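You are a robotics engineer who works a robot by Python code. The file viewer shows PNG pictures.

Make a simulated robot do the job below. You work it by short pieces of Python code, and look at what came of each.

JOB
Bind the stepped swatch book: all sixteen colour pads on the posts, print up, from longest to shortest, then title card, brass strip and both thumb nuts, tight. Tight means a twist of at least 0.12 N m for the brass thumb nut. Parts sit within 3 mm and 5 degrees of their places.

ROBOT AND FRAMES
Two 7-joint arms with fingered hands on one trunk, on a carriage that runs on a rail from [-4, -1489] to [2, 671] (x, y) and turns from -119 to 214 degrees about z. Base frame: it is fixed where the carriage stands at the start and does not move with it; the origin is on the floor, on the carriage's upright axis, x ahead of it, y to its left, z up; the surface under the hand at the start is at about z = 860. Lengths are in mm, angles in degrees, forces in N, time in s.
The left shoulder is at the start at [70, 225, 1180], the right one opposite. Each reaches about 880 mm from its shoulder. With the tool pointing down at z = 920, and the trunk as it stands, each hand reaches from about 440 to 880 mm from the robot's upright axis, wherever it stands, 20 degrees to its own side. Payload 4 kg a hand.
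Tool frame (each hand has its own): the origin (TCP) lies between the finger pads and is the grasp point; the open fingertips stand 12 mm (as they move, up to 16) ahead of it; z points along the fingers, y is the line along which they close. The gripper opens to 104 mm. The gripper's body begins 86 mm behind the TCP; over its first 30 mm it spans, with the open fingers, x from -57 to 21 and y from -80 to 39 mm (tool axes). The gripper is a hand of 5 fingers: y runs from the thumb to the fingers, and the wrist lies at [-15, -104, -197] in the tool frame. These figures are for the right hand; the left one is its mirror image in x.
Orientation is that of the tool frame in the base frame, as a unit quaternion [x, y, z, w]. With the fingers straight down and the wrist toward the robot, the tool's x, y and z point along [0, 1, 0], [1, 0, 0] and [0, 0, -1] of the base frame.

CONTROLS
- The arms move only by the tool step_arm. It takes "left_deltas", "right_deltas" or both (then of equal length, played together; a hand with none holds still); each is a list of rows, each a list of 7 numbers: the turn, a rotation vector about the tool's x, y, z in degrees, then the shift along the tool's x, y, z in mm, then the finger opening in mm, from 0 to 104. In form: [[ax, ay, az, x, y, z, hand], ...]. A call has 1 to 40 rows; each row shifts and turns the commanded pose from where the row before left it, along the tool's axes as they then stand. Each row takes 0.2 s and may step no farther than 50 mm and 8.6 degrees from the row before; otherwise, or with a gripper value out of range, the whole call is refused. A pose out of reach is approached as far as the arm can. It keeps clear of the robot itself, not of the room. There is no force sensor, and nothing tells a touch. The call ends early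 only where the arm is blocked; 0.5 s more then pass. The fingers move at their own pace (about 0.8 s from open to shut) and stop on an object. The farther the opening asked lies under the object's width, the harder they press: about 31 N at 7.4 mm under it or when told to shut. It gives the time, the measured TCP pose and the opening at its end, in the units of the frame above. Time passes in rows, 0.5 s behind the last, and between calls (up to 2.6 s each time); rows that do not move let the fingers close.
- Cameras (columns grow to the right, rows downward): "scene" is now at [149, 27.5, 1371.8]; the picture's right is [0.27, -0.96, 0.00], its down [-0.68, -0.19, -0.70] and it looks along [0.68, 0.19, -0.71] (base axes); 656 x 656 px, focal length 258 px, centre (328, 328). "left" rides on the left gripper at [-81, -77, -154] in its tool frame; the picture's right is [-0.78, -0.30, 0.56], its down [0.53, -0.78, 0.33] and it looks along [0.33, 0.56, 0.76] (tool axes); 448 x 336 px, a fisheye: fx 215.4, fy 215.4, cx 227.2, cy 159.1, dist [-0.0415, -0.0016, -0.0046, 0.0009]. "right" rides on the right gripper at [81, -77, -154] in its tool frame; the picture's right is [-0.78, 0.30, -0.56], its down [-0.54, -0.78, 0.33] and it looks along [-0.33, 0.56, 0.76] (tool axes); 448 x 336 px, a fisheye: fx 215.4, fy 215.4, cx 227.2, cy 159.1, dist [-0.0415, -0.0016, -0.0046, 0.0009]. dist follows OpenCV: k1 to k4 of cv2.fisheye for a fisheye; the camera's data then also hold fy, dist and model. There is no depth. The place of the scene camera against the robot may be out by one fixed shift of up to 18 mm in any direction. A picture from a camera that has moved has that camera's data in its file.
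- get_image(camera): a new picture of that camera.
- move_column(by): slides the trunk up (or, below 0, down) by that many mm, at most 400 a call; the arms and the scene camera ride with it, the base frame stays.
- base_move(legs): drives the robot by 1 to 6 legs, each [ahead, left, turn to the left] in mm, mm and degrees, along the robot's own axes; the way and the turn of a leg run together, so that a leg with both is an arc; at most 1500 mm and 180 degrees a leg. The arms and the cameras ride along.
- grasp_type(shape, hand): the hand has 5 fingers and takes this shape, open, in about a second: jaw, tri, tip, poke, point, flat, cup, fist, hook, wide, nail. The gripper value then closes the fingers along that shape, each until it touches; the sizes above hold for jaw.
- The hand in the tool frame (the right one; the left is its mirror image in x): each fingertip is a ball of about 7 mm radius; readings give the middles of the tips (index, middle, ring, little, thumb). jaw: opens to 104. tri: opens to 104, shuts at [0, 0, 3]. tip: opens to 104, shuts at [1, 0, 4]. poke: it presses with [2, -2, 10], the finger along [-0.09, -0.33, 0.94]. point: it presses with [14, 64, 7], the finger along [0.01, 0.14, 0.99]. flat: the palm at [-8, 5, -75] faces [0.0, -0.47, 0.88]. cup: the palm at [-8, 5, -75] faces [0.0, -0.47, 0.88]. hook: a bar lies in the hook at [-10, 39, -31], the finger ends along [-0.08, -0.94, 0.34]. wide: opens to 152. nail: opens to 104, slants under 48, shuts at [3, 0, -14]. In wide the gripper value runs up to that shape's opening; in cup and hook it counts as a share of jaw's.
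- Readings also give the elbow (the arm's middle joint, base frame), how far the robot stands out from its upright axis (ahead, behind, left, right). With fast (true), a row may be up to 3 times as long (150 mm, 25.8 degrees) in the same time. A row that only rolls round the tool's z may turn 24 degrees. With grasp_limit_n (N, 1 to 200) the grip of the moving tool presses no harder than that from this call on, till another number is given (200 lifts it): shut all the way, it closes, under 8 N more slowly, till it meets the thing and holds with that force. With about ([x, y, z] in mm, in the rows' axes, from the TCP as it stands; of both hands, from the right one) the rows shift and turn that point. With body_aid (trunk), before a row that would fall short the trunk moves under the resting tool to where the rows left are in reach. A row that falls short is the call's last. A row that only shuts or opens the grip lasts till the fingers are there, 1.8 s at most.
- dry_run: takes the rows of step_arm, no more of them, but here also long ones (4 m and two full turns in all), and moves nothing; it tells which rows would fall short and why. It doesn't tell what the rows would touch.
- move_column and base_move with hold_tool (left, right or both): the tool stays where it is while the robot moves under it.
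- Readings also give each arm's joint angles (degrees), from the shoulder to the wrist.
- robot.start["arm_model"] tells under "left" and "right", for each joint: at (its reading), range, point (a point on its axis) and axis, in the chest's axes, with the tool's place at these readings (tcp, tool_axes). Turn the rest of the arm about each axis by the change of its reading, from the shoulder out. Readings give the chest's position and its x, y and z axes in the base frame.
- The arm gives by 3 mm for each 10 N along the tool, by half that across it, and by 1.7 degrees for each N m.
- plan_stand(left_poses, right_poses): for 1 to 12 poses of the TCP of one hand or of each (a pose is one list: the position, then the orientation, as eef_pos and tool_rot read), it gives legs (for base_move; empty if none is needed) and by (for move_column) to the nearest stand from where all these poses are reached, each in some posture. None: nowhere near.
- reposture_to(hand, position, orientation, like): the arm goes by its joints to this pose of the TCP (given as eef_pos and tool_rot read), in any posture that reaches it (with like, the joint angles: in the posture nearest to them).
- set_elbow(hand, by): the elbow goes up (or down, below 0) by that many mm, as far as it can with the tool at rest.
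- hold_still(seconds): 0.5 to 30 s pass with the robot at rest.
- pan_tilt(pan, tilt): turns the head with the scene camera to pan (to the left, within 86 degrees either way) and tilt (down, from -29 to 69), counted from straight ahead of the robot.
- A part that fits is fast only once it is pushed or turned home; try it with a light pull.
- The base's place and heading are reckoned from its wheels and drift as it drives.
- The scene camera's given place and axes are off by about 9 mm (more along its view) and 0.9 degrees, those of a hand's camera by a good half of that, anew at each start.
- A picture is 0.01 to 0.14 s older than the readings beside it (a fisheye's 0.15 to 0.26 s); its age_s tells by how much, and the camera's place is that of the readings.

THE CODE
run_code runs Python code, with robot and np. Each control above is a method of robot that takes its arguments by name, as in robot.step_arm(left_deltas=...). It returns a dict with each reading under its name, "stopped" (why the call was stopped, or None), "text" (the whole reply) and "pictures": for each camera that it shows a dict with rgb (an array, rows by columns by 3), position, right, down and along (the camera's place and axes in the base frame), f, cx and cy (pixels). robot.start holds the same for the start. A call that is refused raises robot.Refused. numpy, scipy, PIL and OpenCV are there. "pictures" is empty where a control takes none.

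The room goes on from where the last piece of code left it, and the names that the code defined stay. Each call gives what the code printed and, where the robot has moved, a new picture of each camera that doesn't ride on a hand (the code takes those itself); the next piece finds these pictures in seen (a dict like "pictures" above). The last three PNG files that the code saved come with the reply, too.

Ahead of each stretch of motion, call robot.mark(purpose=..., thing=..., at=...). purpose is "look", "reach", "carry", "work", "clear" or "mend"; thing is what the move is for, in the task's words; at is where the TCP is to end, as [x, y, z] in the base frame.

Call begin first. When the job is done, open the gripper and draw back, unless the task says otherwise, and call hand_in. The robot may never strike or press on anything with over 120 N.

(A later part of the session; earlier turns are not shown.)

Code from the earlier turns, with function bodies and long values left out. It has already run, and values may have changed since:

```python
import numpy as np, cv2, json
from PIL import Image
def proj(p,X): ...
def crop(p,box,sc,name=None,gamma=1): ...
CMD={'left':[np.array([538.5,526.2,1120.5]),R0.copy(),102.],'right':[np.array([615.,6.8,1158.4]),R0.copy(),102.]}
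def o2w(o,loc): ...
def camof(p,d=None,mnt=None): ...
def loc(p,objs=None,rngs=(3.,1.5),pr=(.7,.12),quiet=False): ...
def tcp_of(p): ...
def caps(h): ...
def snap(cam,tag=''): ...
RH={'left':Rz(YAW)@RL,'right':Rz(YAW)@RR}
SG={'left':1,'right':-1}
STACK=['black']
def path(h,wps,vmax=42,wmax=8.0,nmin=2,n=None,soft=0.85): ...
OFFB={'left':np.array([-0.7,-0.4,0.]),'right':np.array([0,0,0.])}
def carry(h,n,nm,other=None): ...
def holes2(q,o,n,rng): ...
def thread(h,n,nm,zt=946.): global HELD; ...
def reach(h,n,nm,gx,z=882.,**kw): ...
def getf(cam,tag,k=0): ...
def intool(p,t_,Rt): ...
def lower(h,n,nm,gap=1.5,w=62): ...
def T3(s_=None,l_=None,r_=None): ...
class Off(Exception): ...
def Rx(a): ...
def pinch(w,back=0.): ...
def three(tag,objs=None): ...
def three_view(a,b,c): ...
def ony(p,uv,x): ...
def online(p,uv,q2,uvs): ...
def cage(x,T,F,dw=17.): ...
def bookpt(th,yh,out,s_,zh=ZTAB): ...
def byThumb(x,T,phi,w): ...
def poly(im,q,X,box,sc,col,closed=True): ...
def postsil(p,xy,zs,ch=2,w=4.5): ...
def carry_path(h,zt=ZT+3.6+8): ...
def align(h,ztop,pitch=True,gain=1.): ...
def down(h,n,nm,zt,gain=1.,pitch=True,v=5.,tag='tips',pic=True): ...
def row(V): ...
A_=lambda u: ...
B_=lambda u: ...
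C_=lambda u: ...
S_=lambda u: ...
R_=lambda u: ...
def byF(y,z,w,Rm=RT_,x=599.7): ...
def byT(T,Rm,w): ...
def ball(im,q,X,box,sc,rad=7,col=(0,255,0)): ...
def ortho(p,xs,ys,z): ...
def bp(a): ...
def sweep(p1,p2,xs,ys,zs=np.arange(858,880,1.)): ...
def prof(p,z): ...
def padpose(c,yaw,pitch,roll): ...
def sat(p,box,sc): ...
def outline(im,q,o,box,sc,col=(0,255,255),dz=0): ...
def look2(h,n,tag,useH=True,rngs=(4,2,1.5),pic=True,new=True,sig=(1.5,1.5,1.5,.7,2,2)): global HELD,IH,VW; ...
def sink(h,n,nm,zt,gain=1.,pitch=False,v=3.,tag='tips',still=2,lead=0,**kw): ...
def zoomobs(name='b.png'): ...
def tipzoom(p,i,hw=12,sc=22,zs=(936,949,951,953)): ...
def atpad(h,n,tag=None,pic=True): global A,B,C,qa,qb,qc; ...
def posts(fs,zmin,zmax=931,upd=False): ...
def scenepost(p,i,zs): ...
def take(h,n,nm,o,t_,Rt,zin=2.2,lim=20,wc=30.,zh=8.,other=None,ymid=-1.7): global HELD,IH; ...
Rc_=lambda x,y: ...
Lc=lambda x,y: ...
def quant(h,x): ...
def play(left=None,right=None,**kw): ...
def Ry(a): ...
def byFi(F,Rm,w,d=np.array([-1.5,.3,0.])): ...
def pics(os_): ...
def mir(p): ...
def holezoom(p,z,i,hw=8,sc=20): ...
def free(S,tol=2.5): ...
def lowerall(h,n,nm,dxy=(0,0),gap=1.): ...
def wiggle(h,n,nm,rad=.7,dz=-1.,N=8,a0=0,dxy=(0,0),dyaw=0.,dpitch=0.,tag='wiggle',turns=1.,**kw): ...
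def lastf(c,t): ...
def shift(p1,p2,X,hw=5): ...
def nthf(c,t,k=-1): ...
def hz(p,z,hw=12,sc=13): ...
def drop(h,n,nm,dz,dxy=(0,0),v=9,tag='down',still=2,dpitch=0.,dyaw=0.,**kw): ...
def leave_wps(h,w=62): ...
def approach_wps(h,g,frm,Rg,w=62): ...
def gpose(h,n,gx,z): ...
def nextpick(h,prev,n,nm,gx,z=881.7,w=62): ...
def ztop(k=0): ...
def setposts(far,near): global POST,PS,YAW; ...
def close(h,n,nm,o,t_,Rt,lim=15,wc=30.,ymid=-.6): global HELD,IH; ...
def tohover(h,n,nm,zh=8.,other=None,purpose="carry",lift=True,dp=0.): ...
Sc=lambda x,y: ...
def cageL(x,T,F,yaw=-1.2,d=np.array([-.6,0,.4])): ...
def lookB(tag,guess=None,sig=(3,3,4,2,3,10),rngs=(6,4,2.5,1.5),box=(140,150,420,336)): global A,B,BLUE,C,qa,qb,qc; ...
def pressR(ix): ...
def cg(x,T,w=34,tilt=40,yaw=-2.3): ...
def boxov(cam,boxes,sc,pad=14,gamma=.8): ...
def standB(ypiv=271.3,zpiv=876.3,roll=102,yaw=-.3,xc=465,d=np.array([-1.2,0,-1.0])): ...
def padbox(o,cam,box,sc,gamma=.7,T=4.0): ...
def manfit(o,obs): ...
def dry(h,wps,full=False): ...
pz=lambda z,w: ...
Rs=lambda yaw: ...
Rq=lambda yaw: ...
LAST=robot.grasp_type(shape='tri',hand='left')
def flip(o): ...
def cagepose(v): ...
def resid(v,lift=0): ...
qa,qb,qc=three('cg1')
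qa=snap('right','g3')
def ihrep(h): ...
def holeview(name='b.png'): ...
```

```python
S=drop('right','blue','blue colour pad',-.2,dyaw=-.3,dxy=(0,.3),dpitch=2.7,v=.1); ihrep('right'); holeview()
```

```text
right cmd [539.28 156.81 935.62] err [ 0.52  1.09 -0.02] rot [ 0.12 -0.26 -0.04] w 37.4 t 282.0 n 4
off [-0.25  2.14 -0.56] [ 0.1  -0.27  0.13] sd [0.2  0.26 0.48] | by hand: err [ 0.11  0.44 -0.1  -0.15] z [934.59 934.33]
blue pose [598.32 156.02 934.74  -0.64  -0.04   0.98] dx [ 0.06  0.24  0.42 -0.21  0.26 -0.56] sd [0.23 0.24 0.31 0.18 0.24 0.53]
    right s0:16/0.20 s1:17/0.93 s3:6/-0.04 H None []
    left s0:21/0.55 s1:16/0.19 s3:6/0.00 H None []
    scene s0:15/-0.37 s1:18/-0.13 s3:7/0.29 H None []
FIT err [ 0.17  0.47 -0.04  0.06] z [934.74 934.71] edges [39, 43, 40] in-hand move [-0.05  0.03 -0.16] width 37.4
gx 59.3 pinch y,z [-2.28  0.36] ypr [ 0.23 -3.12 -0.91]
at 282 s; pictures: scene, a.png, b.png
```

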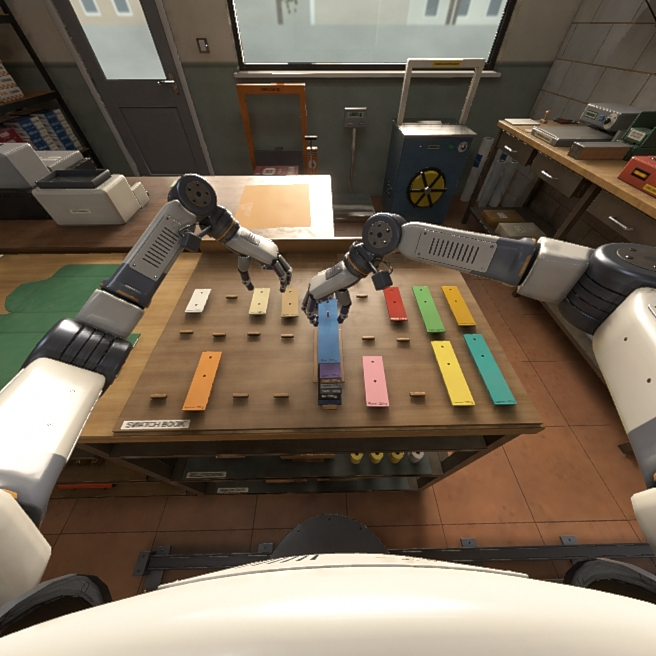

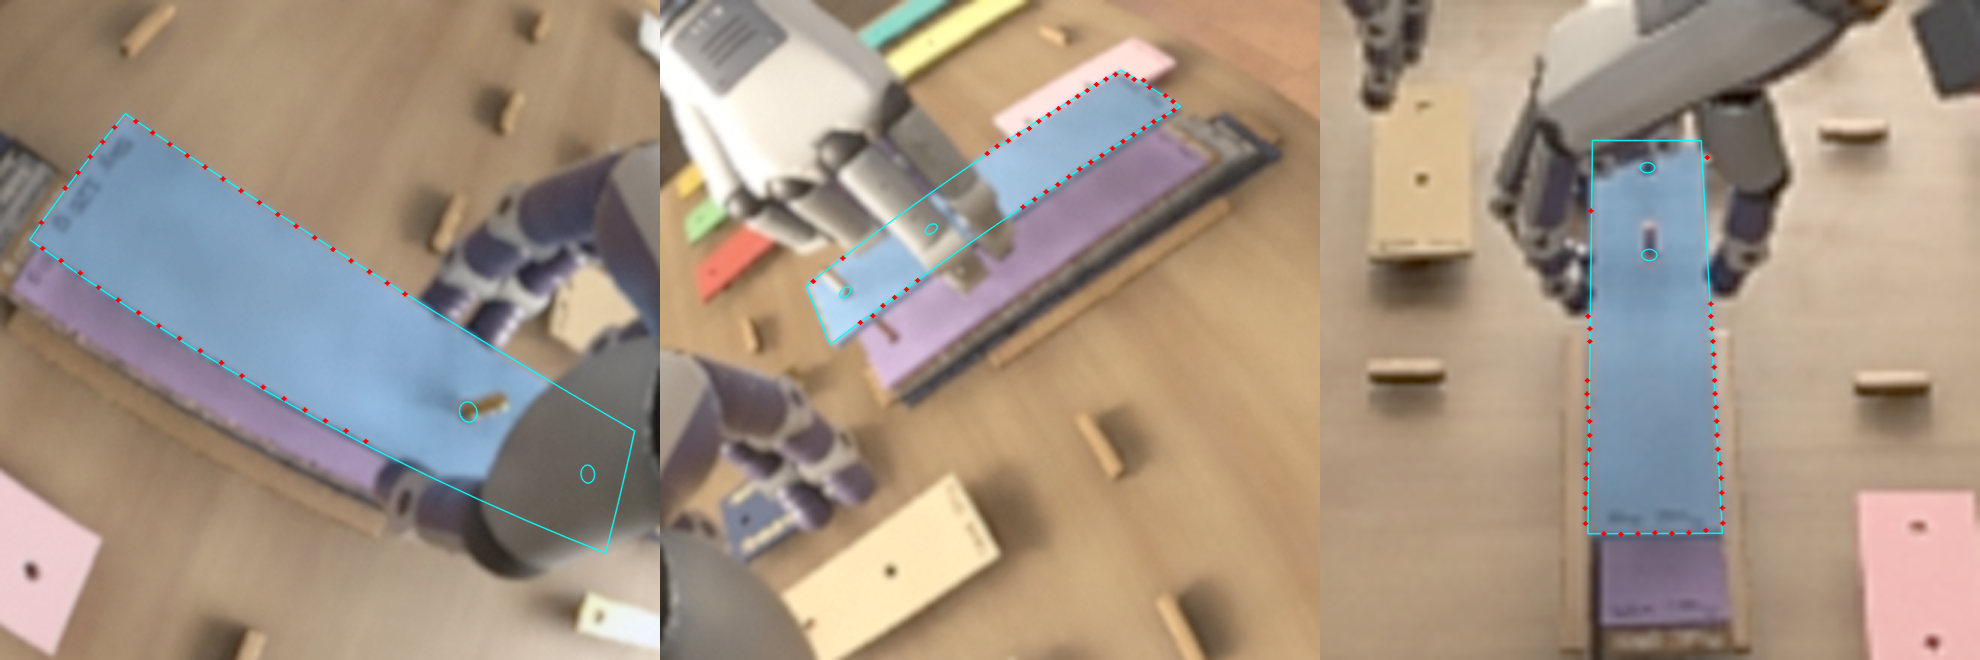

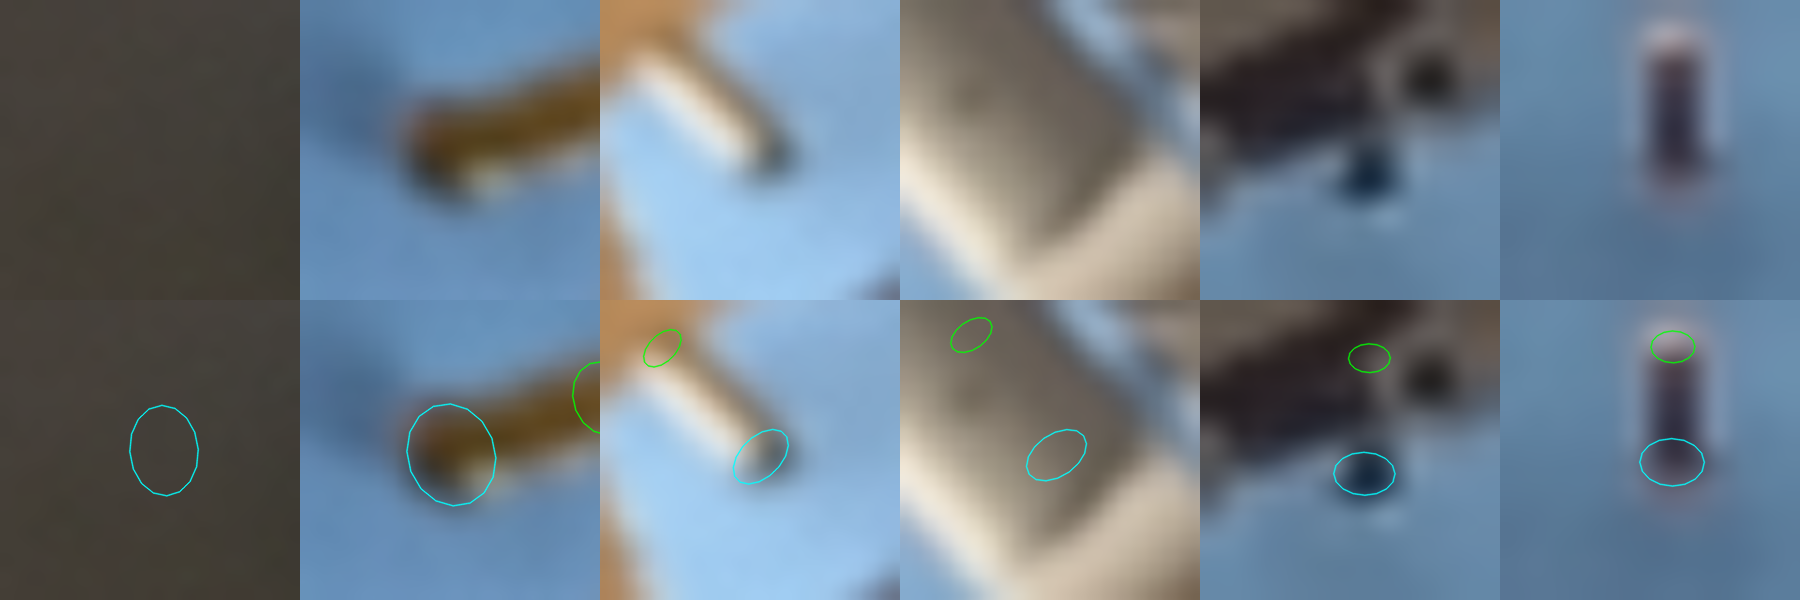

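```python
S=wiggle('right','blue','blue colour pad',rad=.35,dz=-1.6,N=6,a0=90,dxy=(0,.25),dyaw=-.25); ihrep('right'); holeview()
```

```text
right cmd [539.28 157.06 934.02] err [0.42 0.64 0.88] rot [ 0.11 -0.26 -0.13] w 37.4 t 283.9 n 9
off [-0.9   1.87  0.87] [ 0.07 -0.3  -0.11] sd [0.2  0.25 0.47] | by hand: err [-0.5  -0.07 -0.71 -0.06] z [934.59 934.54]
blue pose [597.61 155.63 934.7   -1.07  -0.23   0.98] dx [-0.04  0.08 -0.06  0.06 -0.16  0.04] sd [0.22 0.24 0.3  0.19 0.23 0.52]
    right s0:16/0.16 s1:17/0.97 s3:7/0.12 H None []
    left s0:21/0.60 s1:17/0.17 s2:1/0.59 s3:6/-0.07 H None []
    scene s0:17/-0.18 s1:17/-0.12 s3:6/0.48 H None []
FIT err [-0.54  0.08 -0.75  0.03] z [934.7  934.51] edges [40, 45, 40] in-hand move [ 0.05  0.14 -0.1 ] width 37.4
gx 59.3 pinch y,z [-2.2   0.42] ypr [ 0.17 -3.28 -0.94]
at 284 s; pictures: scene, a.png, b.png
```

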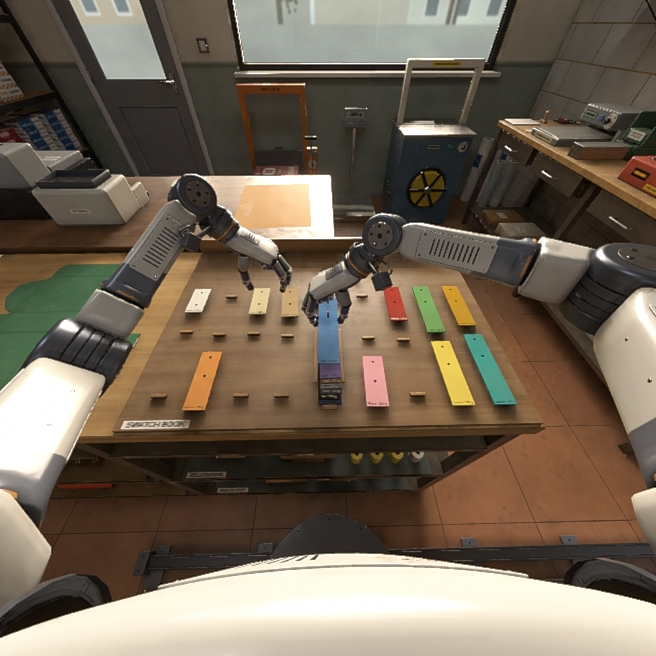

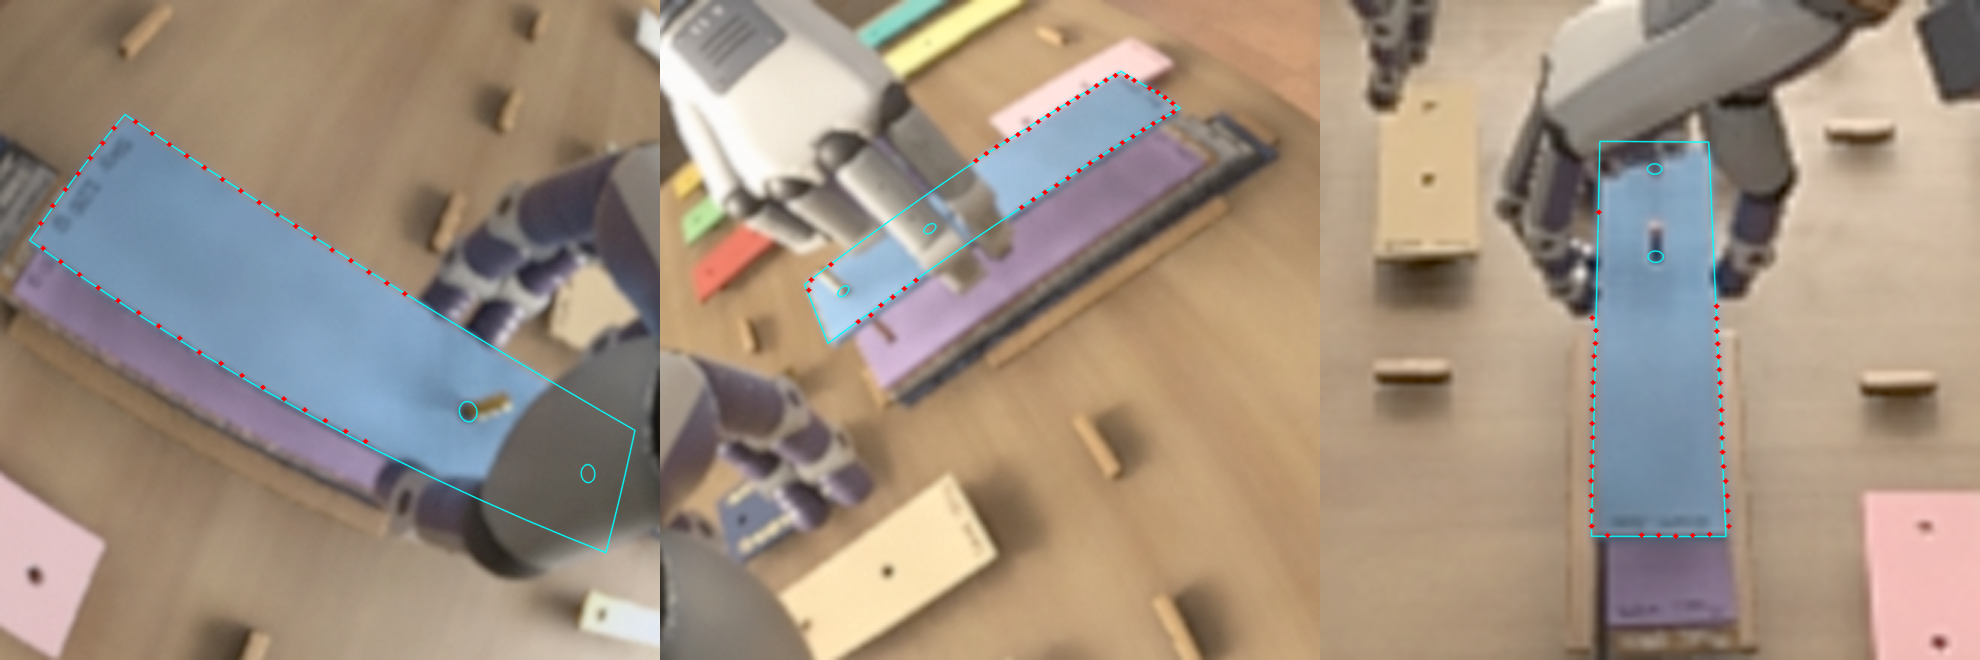

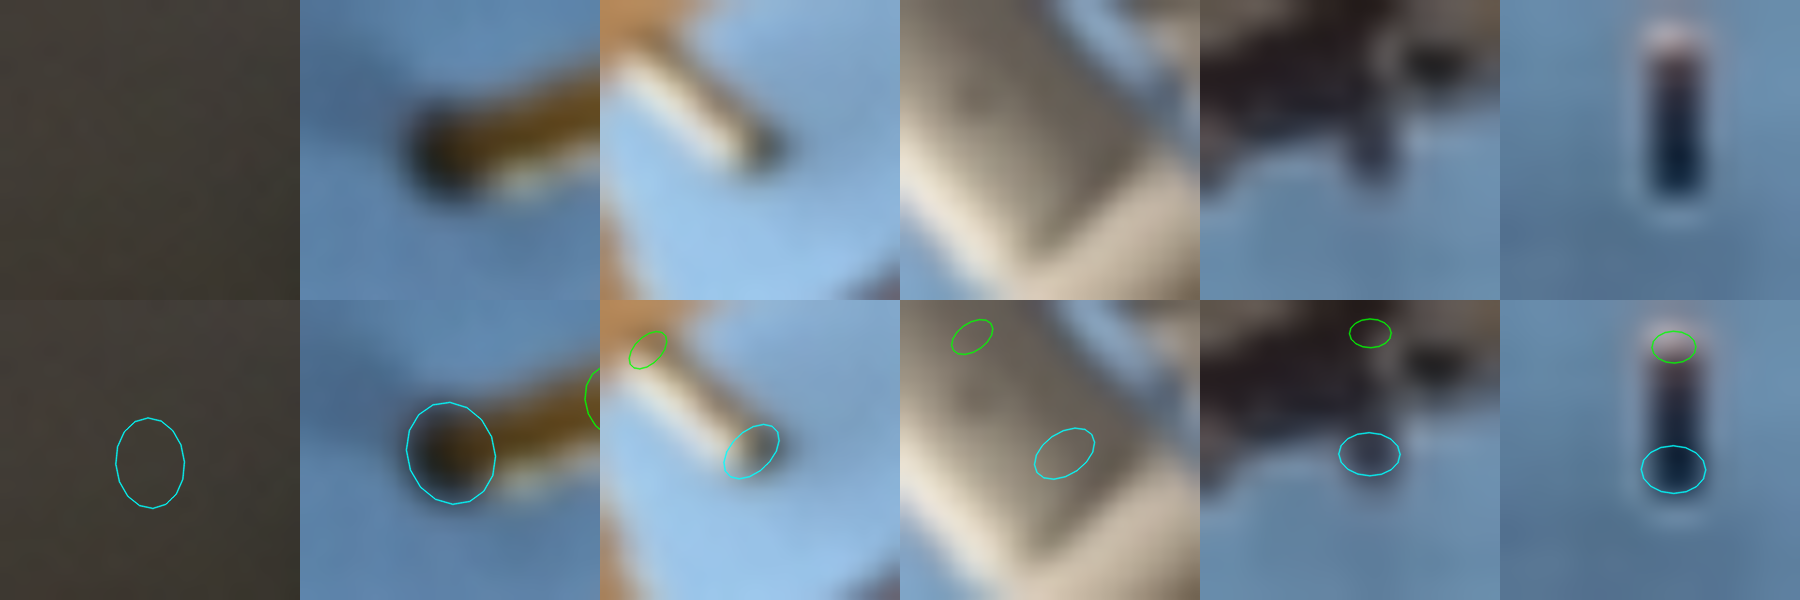

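```python
S=drop('right','blue','blue colour pad',-2.5,dxy=(.45,0.05),v=.8); ihrep('right'); holeview()
```

```text
right cmd [539.73 157.11 931.52] err [-0.43  0.69  0.78] rot [ 0.11 -0.26 -0.13] w 37.4 t 285.2 n 6
off [-0.48  1.86 -0.19] [ 0.11 -0.32 -0.11] sd [0.19 0.25 0.47] | by hand: err [0.33 0.12 0.13 0.06] z [931.15 930.95]
blue pose [598.41 155.52 930.89  -1.13  -0.02   0.82] dx [-0.07 -0.08 -0.03 -0.07  0.23 -0.21] sd [0.2  0.24 0.28 0.18 0.22 0.52]
    right s0:16/0.12 s1:17/0.83 s3:7/0.12 H None []
    left s0:23/0.47 s1:16/0.14 s2:6/0.34 s3:6/-0.12 H None []
    scene s0:17/-0.15 s1:16/-0.16 s3:7/0.42 H None []
FIT err [ 0.26 -0.03  0.05 -0.03] z [930.89 930.87] edges [40, 51, 40] in-hand move [ 0.05 -0.15  0.27] width 37.4
gx 59.2 pinch y,z [-2.29  0.45] ypr [ 0.24 -3.05 -0.74]
at 285 s; pictures: scene, a.png, b.png
```

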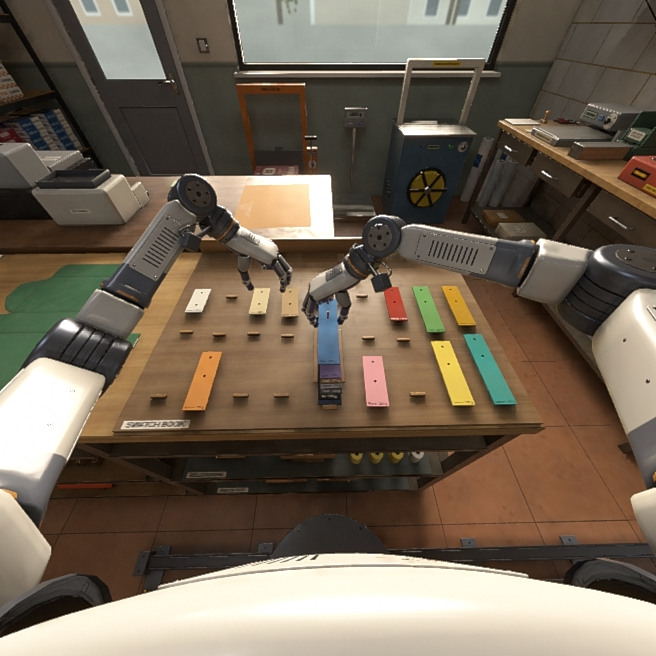

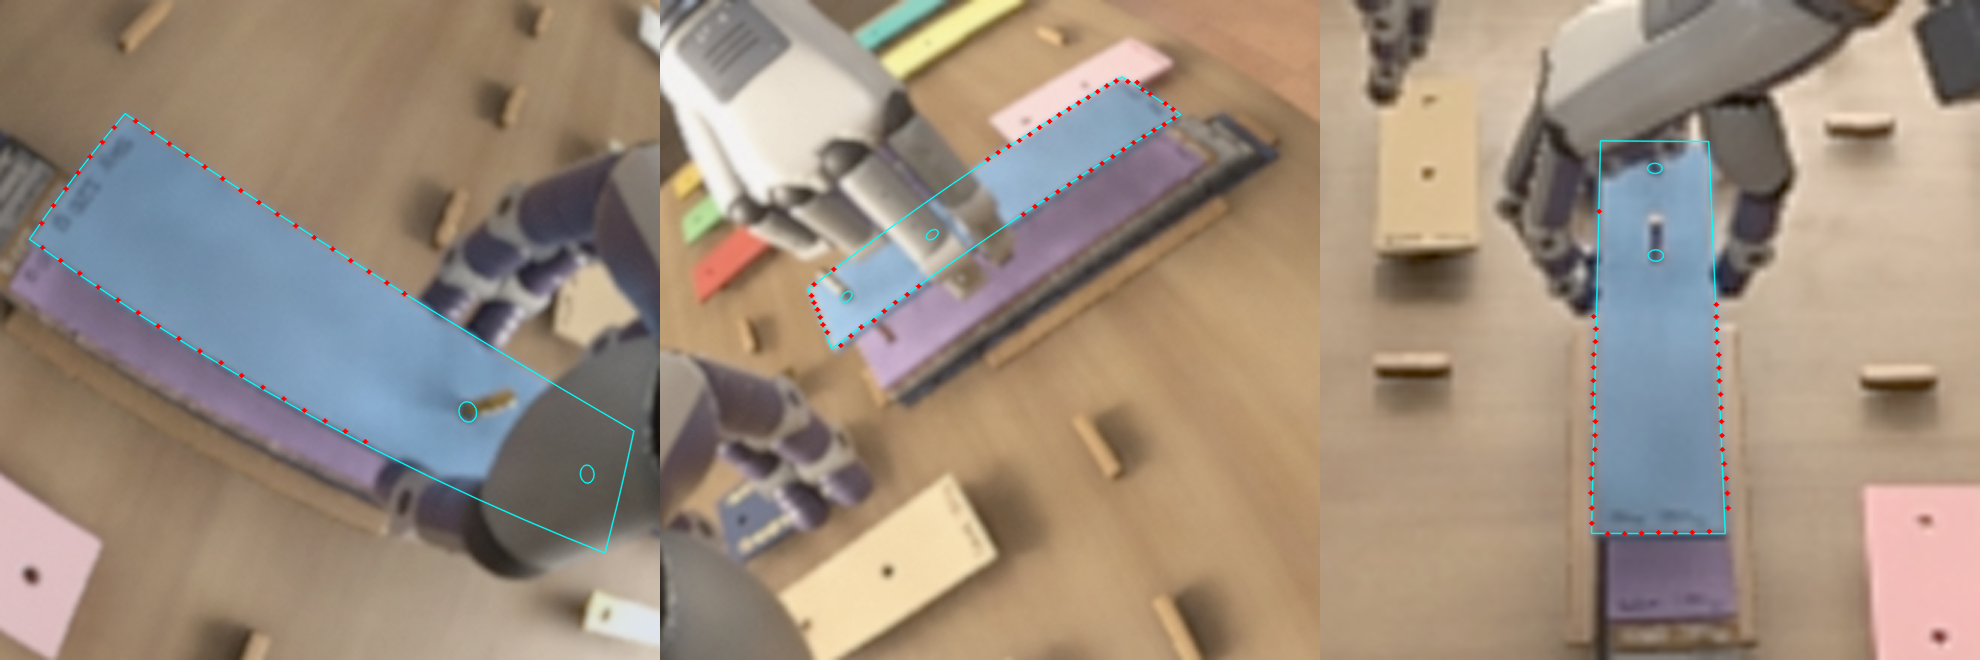

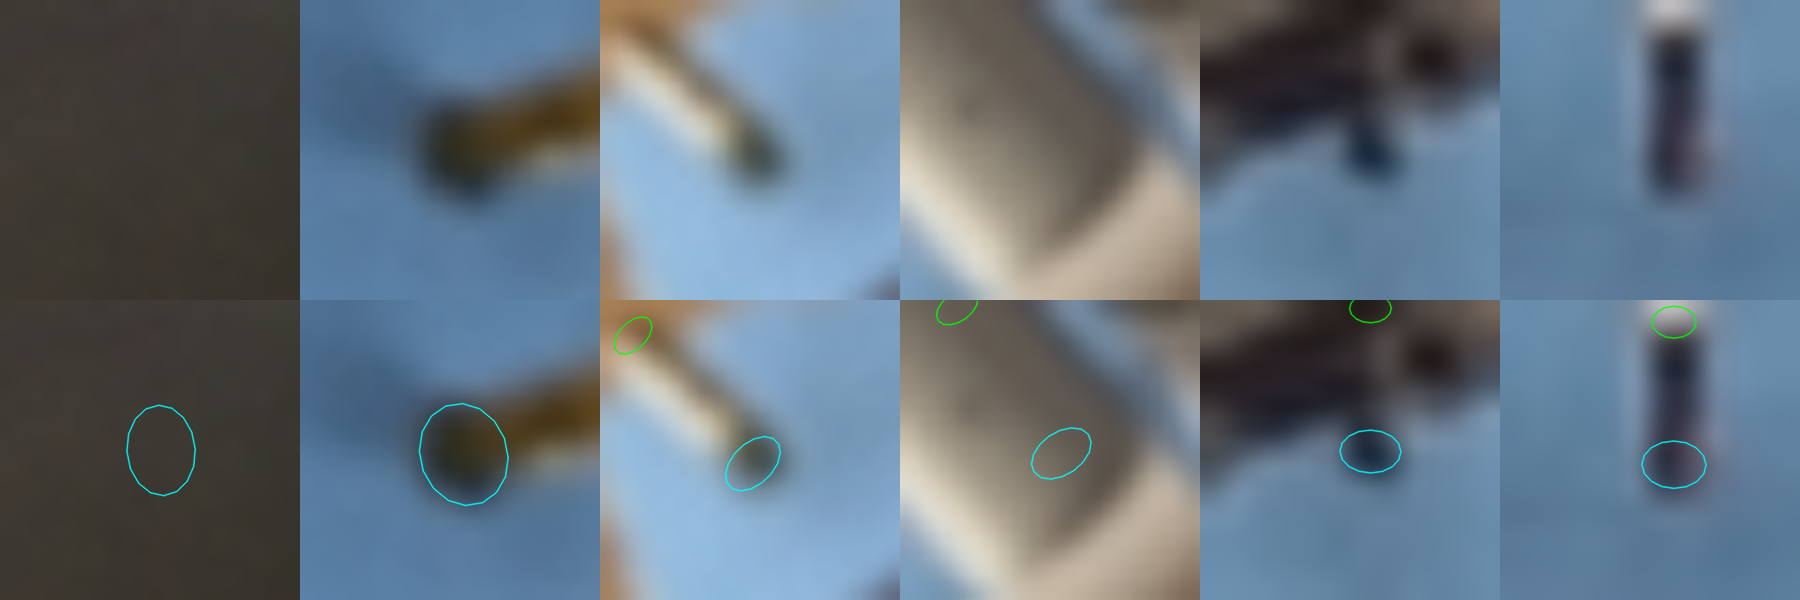

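```python
S=drop('right','blue','blue colour pad',-19,dxy=(-.15,0),v=6); ihrep('right')
ob=VW[1]; q=camof(ob); u=proj(q,[575,157,945]).astype(int); box=(u[0]-50,max(u[1]-45,0),u[0]+50,max(u[1]-45,0)+90); im=crop(ob,box,9,gamma=.8).copy()
t_,Rt=tcp_of(VW[0])
for X in np.array(LAST['right_fingertips'])@Rt.T+t_: poly(im,q,[X,X+[0,0,.5]],box,9,(255,0,0))
for p_ in PS: poly(im,q,[[p_[0],p_[1],912],[p_[0],p_[1],951]],box,9,(0,255,0),closed=False); poly(im,q,[[p_[0],p_[1],951],[p_[0],p_[1],966]],box,9,(255,255,0),closed=False)
Image.fromarray(im).save('b.png'); print(np.array(LAST['right_fingertips'])@Rt.T+t_)
```

```text
right cmd [539.58 157.11 912.52] err [-0.38  1.89 -0.22] rot [ 0.11 -0.26 -0.13] w 37.4 t 286.5 n 6
off [-0.9   2.04  0.44] [ 0.06 -0.25 -0.17] sd [0.17 0.24 0.5 ] | by hand: err [-0.32  0.08 -0.53  0.14] z [912.45 912.49]
blue pose [597.97 155.9  912.34  -1.02   0.25  -0.12] dx [ 0.14  0.1   0.1   0.17  0.2  -0.89] sd [0.22 0.25 0.42 0.19 0.32 0.54]
    right s0:16/-0.00 s1:17/0.17 s3:7/0.14 H None []
    left s0:19/-0.16 s1:15/0.02 s3:7/-0.21 H None []
    scene s0:16/0.04 s1:18/-0.50 s3:7/0.03 H None []
FIT err [-0.18  0.35 -0.38  0.27] z [912.34 912.55] edges [40, 41, 41] in-hand move [-0.15  0.27  0.1 ] width 37.4
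gx 59.3 pinch y,z [-2.19  0.35] ypr [ 0.07 -2.85  0.15]
[[529.39 184.81 909.2 ]
 [545.99 184.94 908.7 ]
 [566.93 154.13 977.31]
 [579.14 152.53 981.36]
 [538.62 130.55 909.51]]
at 287 s; pictures: scene, a.png, b.png
```

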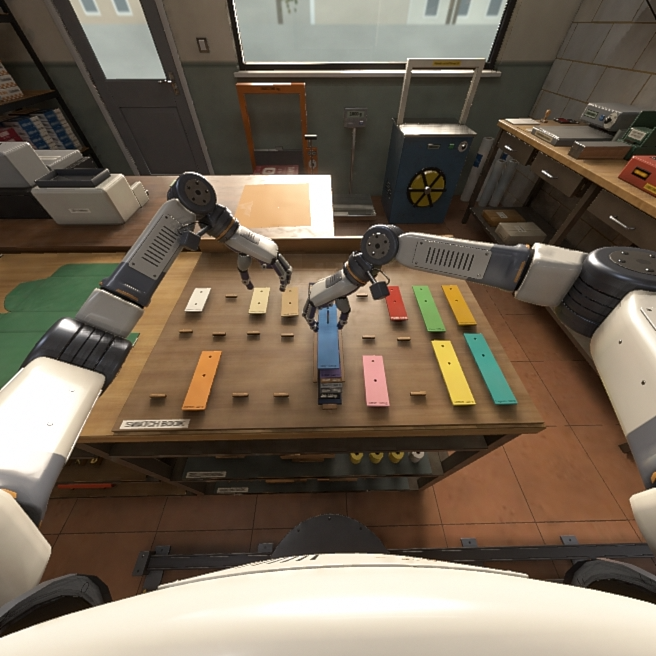

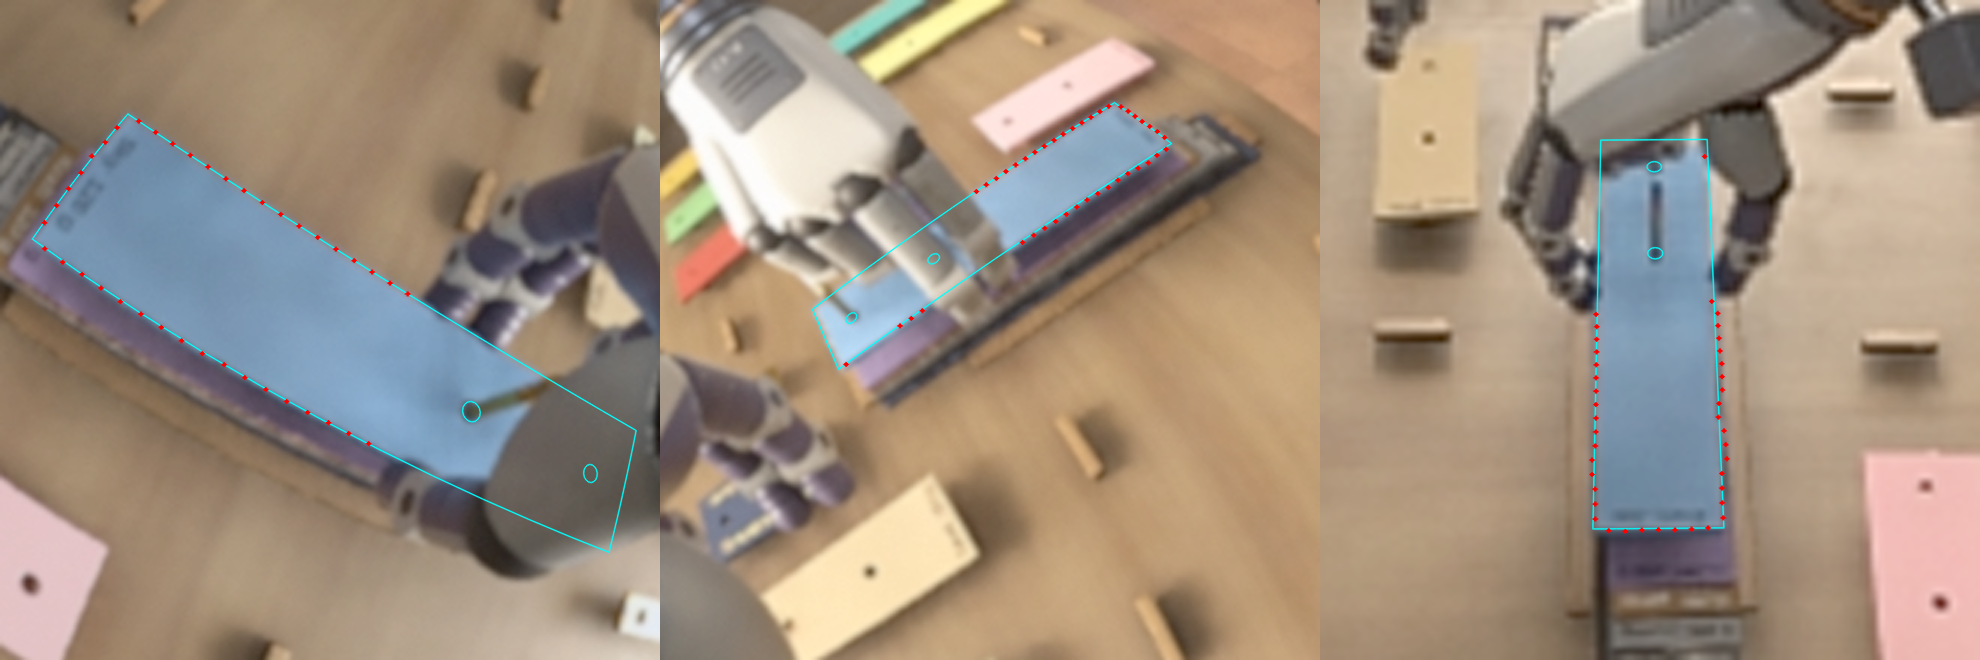

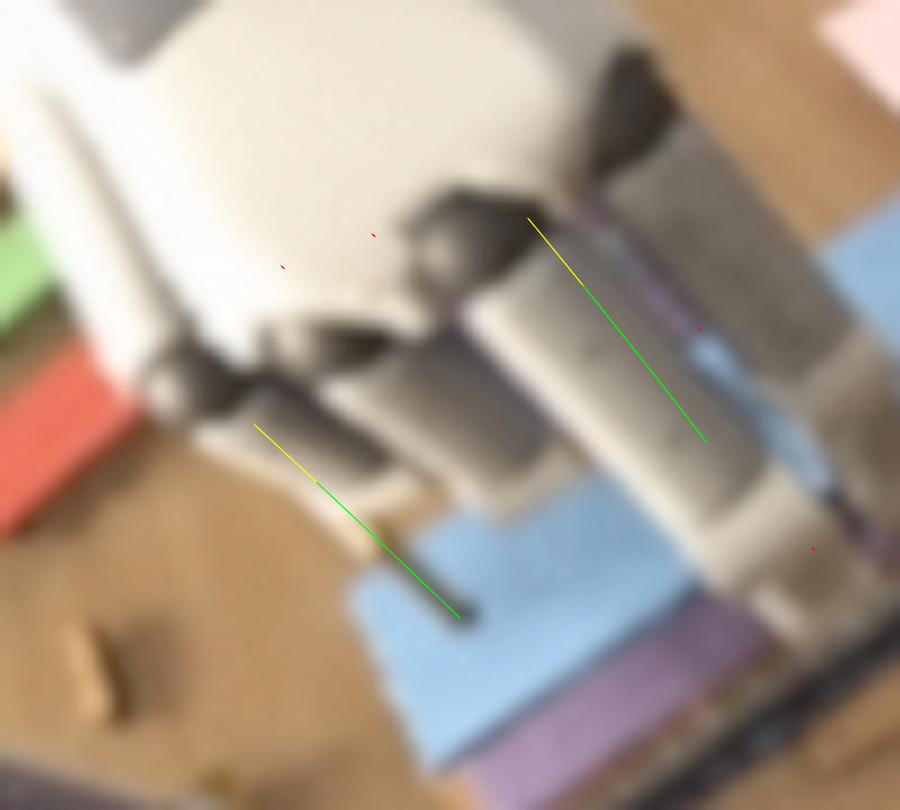

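```python
S=drop('right','blue','blue colour pad',-15.0,dxy=(.1,-.15),v=6); ihrep('right'); print(ztop(1))
```

```text
right cmd [539.68 156.96 897.52] err [0.02 0.74 1.38] rot [ 0.11 -0.26 -0.13] w 37.4 t 287.6 n 5
off [-0.85  1.54  0.33] [ 0.06 -0.2  -0.1 ] sd [0.14 0.21 0.47] | by hand: err [-0.02 -0.23 -0.22 -0.37] z [897.17 897.43]
blue pose [598.28 155.32 897.51  -0.76   0.07   0.07] dx [ 0.14 -0.21  0.09  0.2  -0.24  0.18] sd [0.22 0.26 0.44 0.2  0.34 0.56]
    right s0:16/-0.04 s1:17/0.41 s3:7/0.10 H None []
    left s0:19/-0.05 s1:15/0.10 s3:7/-0.34 H None []
    scene s0:16/0.34 s1:16/-0.21 s3:7/0.11 H None []
FIT err [ 0.13 -0.23 -0.08 -0.55] z [897.51 897.57] edges [40, 41, 39] in-hand move [-0.12 -0.   -0.34] width 37.4
gx 59.5 pinch y,z [-2.4   0.26] ypr [-0.13 -3.09 -0.02]
896.2
at 288 s; pictures: scene, a.png
```

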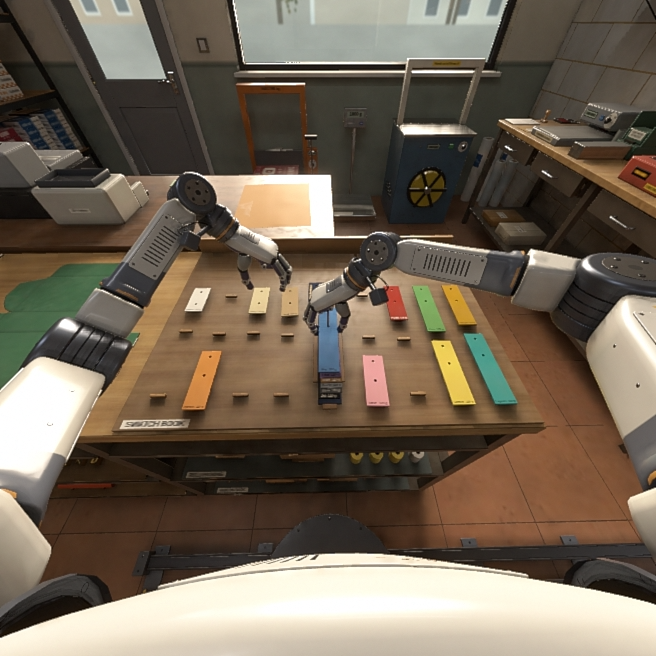

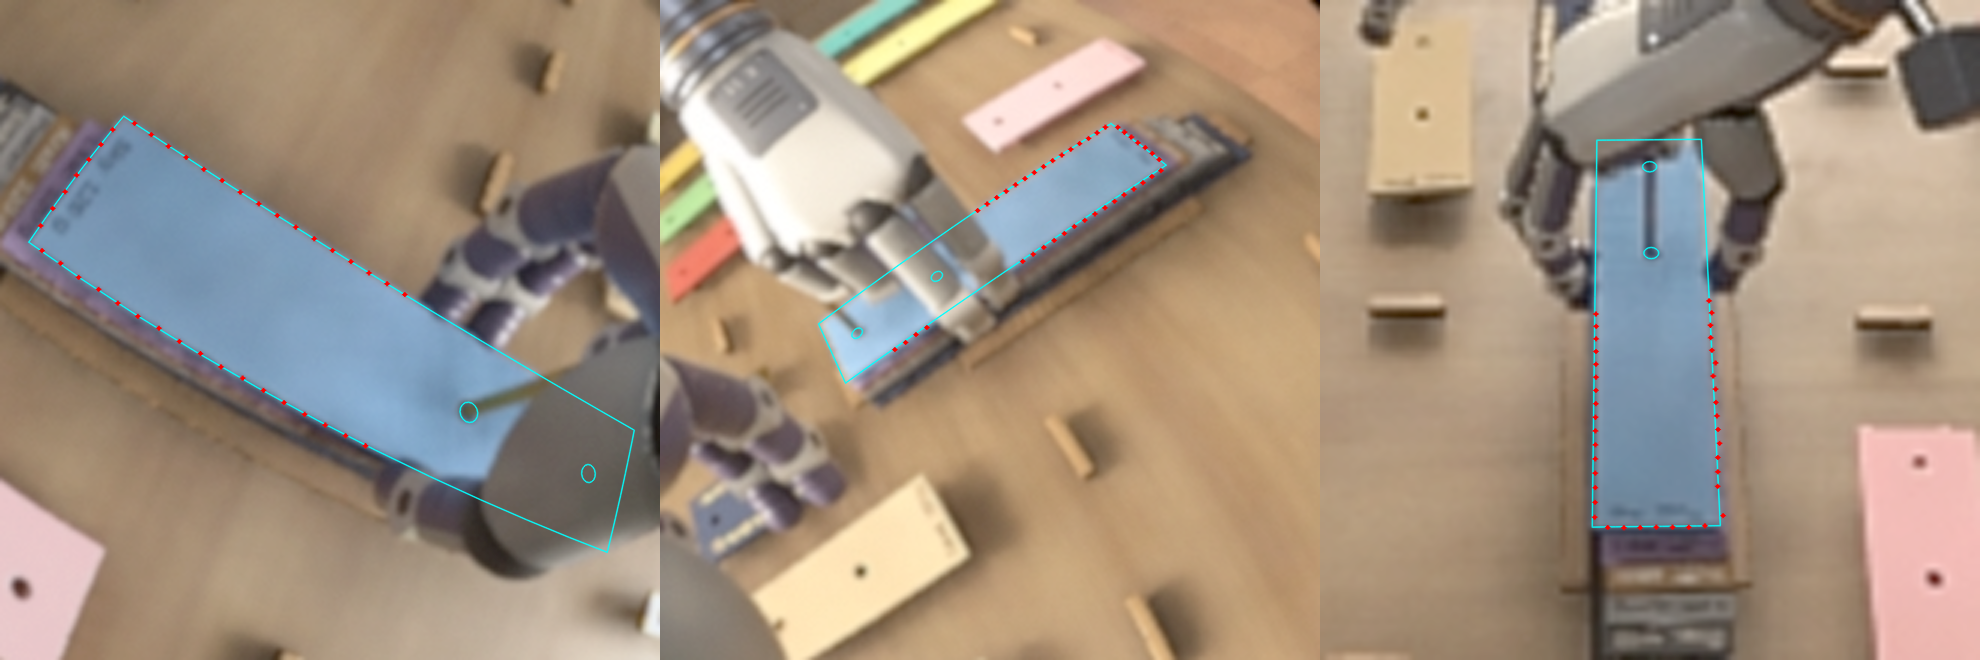

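```python
def out_wps(h,w=62):
    p0,Rc,_=CMD[h]; s=SG[h]
    return [(np.r_[p0[:2],max(p0[2]+8,955)],Rc,w),(np.r_[p0[:2]+[0,s*4],974],RH[h],w),(np.r_[p0[:2]+[0,s*50],978],RH[h],w)]
def release(h,prev,key,w=62):
    p0,Rc,_=CMD[h]; robot.mark(purpose="clear",thing=prev,at=p0.tolist()); play(**{h:[[p0,Rc,float(w)]]}); STACK.append(key)
def topad(h,n,nm,gx,z=881.2,fromposts=True,other=None,w=62,vmax=36):
    g,Rg=gpose(h,n,gx,z); wp=out_wps(h) if fromposts else []
    pl=path(h,wp+approach_wps(h,g,wp[-1][0] if wp else CMD[h][0],Rg,w),vmax=vmax)
    robot.mark(purpose="reach",thing=nm,at=g.tolist()); kw={h:pl+[pl[-1]]*2}
    if other is not None: kw['right' if h=='left' else 'left']=other
    play(**kw); return atpad(h,n)
def grip(h,n,nm,o,t_,Rt,gx,zin=1.25,lim=15):
    c=Rt.T@(o2w(o,[-gx,0,0])-t_); d=c-[0,-1.6,zin]
    if abs(d[0])<2: d[0]=0
    if abs(d[1])>1.0 or abs(d[2])>.5 or d[0]:
        p0,Rc,w=CMD[h]; p1=p0+Rt@d; robot.mark(purpose="reach",thing=nm,at=p1.tolist()); print('trim',Rt@d)
        play(**{h:[[p1,Rc,w]]*3}); q=snap(h,'trim'); loc(q,pr=(1.,.2),quiet=True); t_,Rt=tcp_of(q); c=Rt.T@(o2w(o,[-gx,0,0])-t_); print('now',c)
        assert .4<c[2]<2.1,'depth'
    close(h,n,nm,o,t_,Rt,lim,ymid=-1.5)
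release('right','blue colour pad','blue')
o,t_,Rt=topad('right','teal','teal colour pad',59)
```

```text
right cmd [539.68 156.96 897.52] err [0.22 0.54 1.28] rot [ 0.11 -0.26 -0.13] w 63.9 t 288.9 n 1
right cmd [ 458.45 -197.89  881.8 ] err [-0.45 -0.61  0.3 ] rot [ 0.23 -0.   -0.11] w 63.9 t 293.3 n 21
right at teal d [-2.57 -0.54 -0.3  -0.13  0.04 -0.07] sd [0.14 0.21 0.37 0.08 0.15 0.05] n 114 rms 0.45
left at teal d [ 0.98 -0.18  1.25  0.11 -0.06 -0.04] sd [0.3  0.21 0.41 0.08 0.08 0.04] n 166 rms 0.37
scene at teal d [-0.25  0.09 -0.03  0.02  0.01 -0.05] sd [0.48 0.54 0.39 0.04 0.05 0.03] n 441 rms 0.25
off [-3.77  0.09  0.06]
teal pose [ 515.94 -199.62  880.06   -0.44   -0.03    0.02] dx [ 0.1   0.   -0.02 -0.09 -0.03  0.02] sd [0.19 0.14 0.19 0.23 0.18 0.28]
    right s0:14/0.00 s1:16/-0.07 s3:7/-0.00 H None []
    left s2:5/-0.30 H None []
    scene s0:21/0.01 s1:22/0.05 s2:2/-0.20 s3:7/-0.10 H None []
in hand [-61.27  -1.26   1.78]
at 293 s; pictures: scene, a.png
```

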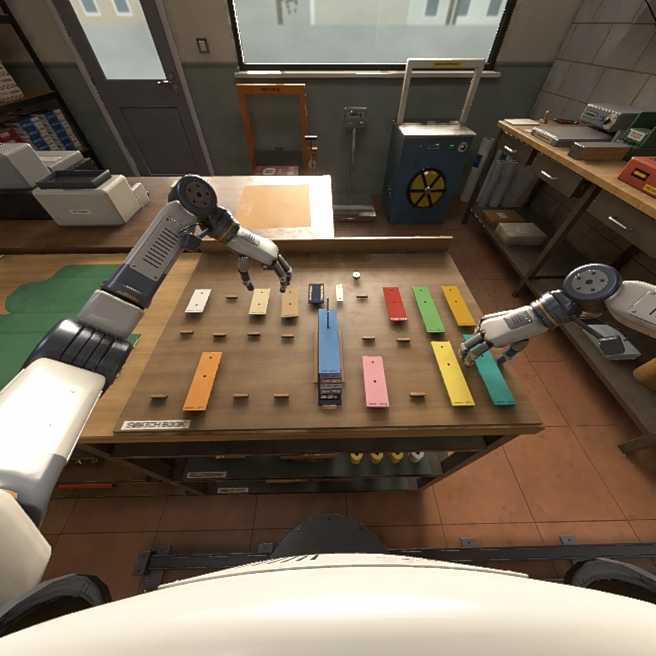

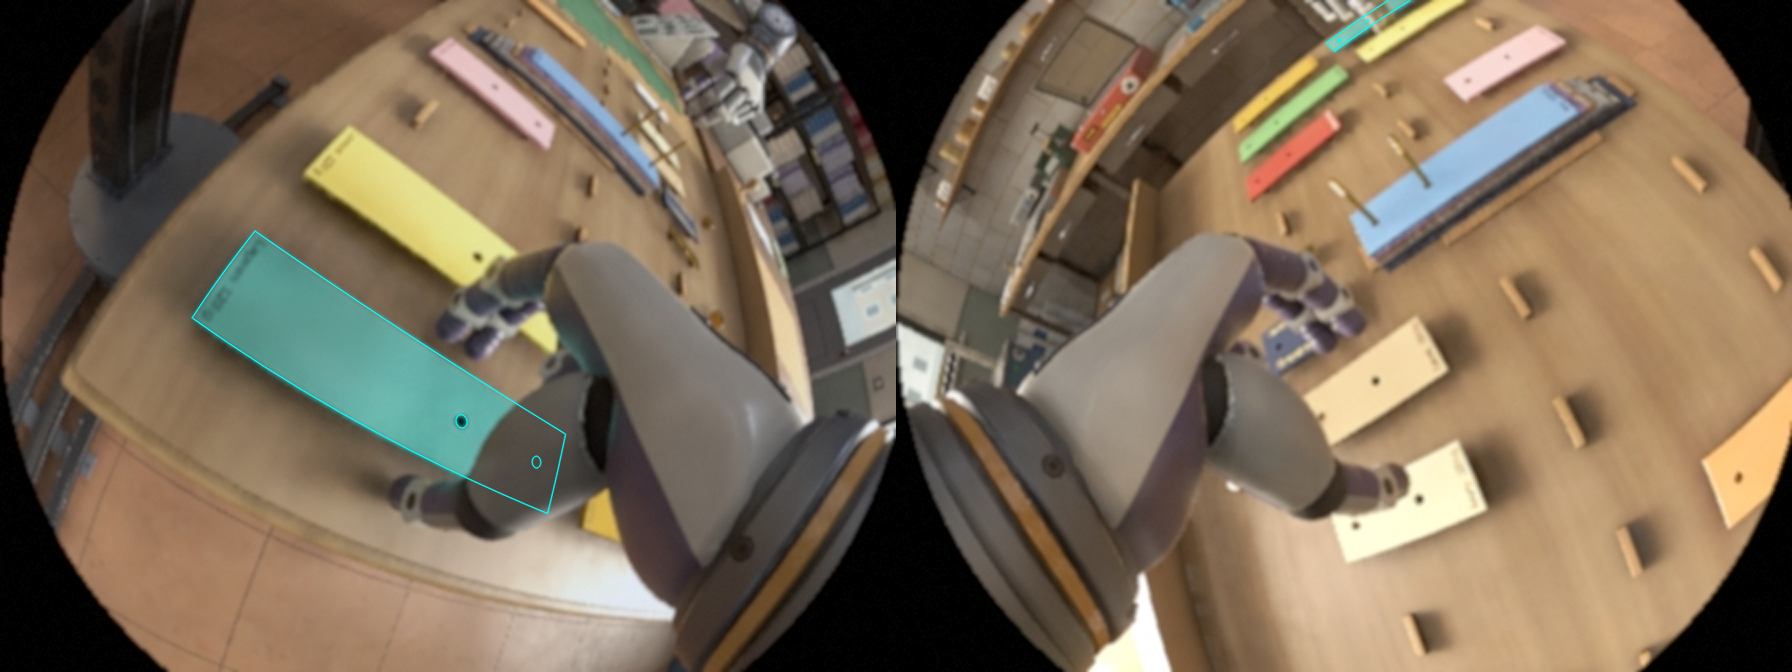

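```python
def chkposts(fs,qs):
    zmin=ztop()+4
    if zmin<926: d=posts(fs,zmin)
    zs=np.linspace(max(934,ztop()+6),946,8)
    a=scenepost(qs,0,zs); b=scenepost(qs,1,zs); print('scene y: far',np.median(a[:,1]).round(2),a[:,1].round(1),' near',np.median(b[:4,1]).round(2),b[:,1].round(1))
chkposts([qa,qb],qc)
grip('right','teal','teal colour pad',o,t_,Rt,61,1.4)
OFFB['right']=np.array([-1.,1.8,-.4])
S=tohover('right','teal','teal colour pad',zh=18); ihrep('right')
```

```text
post 0 shift [0. 0.]  left(11) 0.00 along (0.98,0.21);
post 1 shift [ 0.01 -0.22]  right(3) -0.20 along (-0.93,0.37); left(15) -0.03 along (1.00,0.00);
scene y: far -0.19 [-0.1 -0.2 -0.2 -0.2 -0.2 -0.2 -0.2 -0.2]  near -0.16 [-0.1 -0.2 -0.2 -0.2 -0.1 -0.1 -0.1 -0. ]
right cmd [ 458.45 -197.89  881.8 ] err [-0.45 -0.31  0.8 ] rot [ 0.23 -0.   -0.11] w 39.1 t 294.6 n 1
[[9.2, 26.7, 4.1], [-9.7, 26.2, 3.9], [-25.2, -7.3, -60.0], [-34.8, -7.4, -65.6], [0.5, -29.1, 3.7]]
right cmd [538.02 156.55 975.2 ] err [1.78 0.25 0.7 ] rot [ 0.11 -0.    0.19] w 37.8 t 298.8 n 20
off [0.28 1.75 0.46] [-0.05 -0.05  0.29] sd [0.26 0.31 0.44] | by hand: err [1.4  0.26 1.19 0.02] z [973.94 973.85]
teal pose [598.6  155.26 976.82  -0.63  -1.8    0.32] dx [-0.92 -0.78  1.07  0.22 -1.7   0.4 ] sd [0.14 0.14 0.15 0.14 0.14 0.48]
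    right s0:15/-0.14 s1:15/-0.64 s3:7/0.29 H [1.] [-0.22  0.08]
    left s0:17/0.21 s1:20/-0.18 s2:7/0.40 s3:6/0.30 H [0.] [-0.24  0.14]
    scene s0:16/-0.09 s1:16/0.07 s3:7/-0.68 H None []
FIT err [ 0.45 -0.29  0.27 -0.71] z [976.82 975.3 ] edges [37, 50, 39] in-hand move [ 0.94 -0.57 -2.88] width 37.8
gx 60.3 pinch y,z [-2.38  0.74] ypr [-0.3  -1.76 -0.37]
at 299 s; pictures: scene, a.png
```

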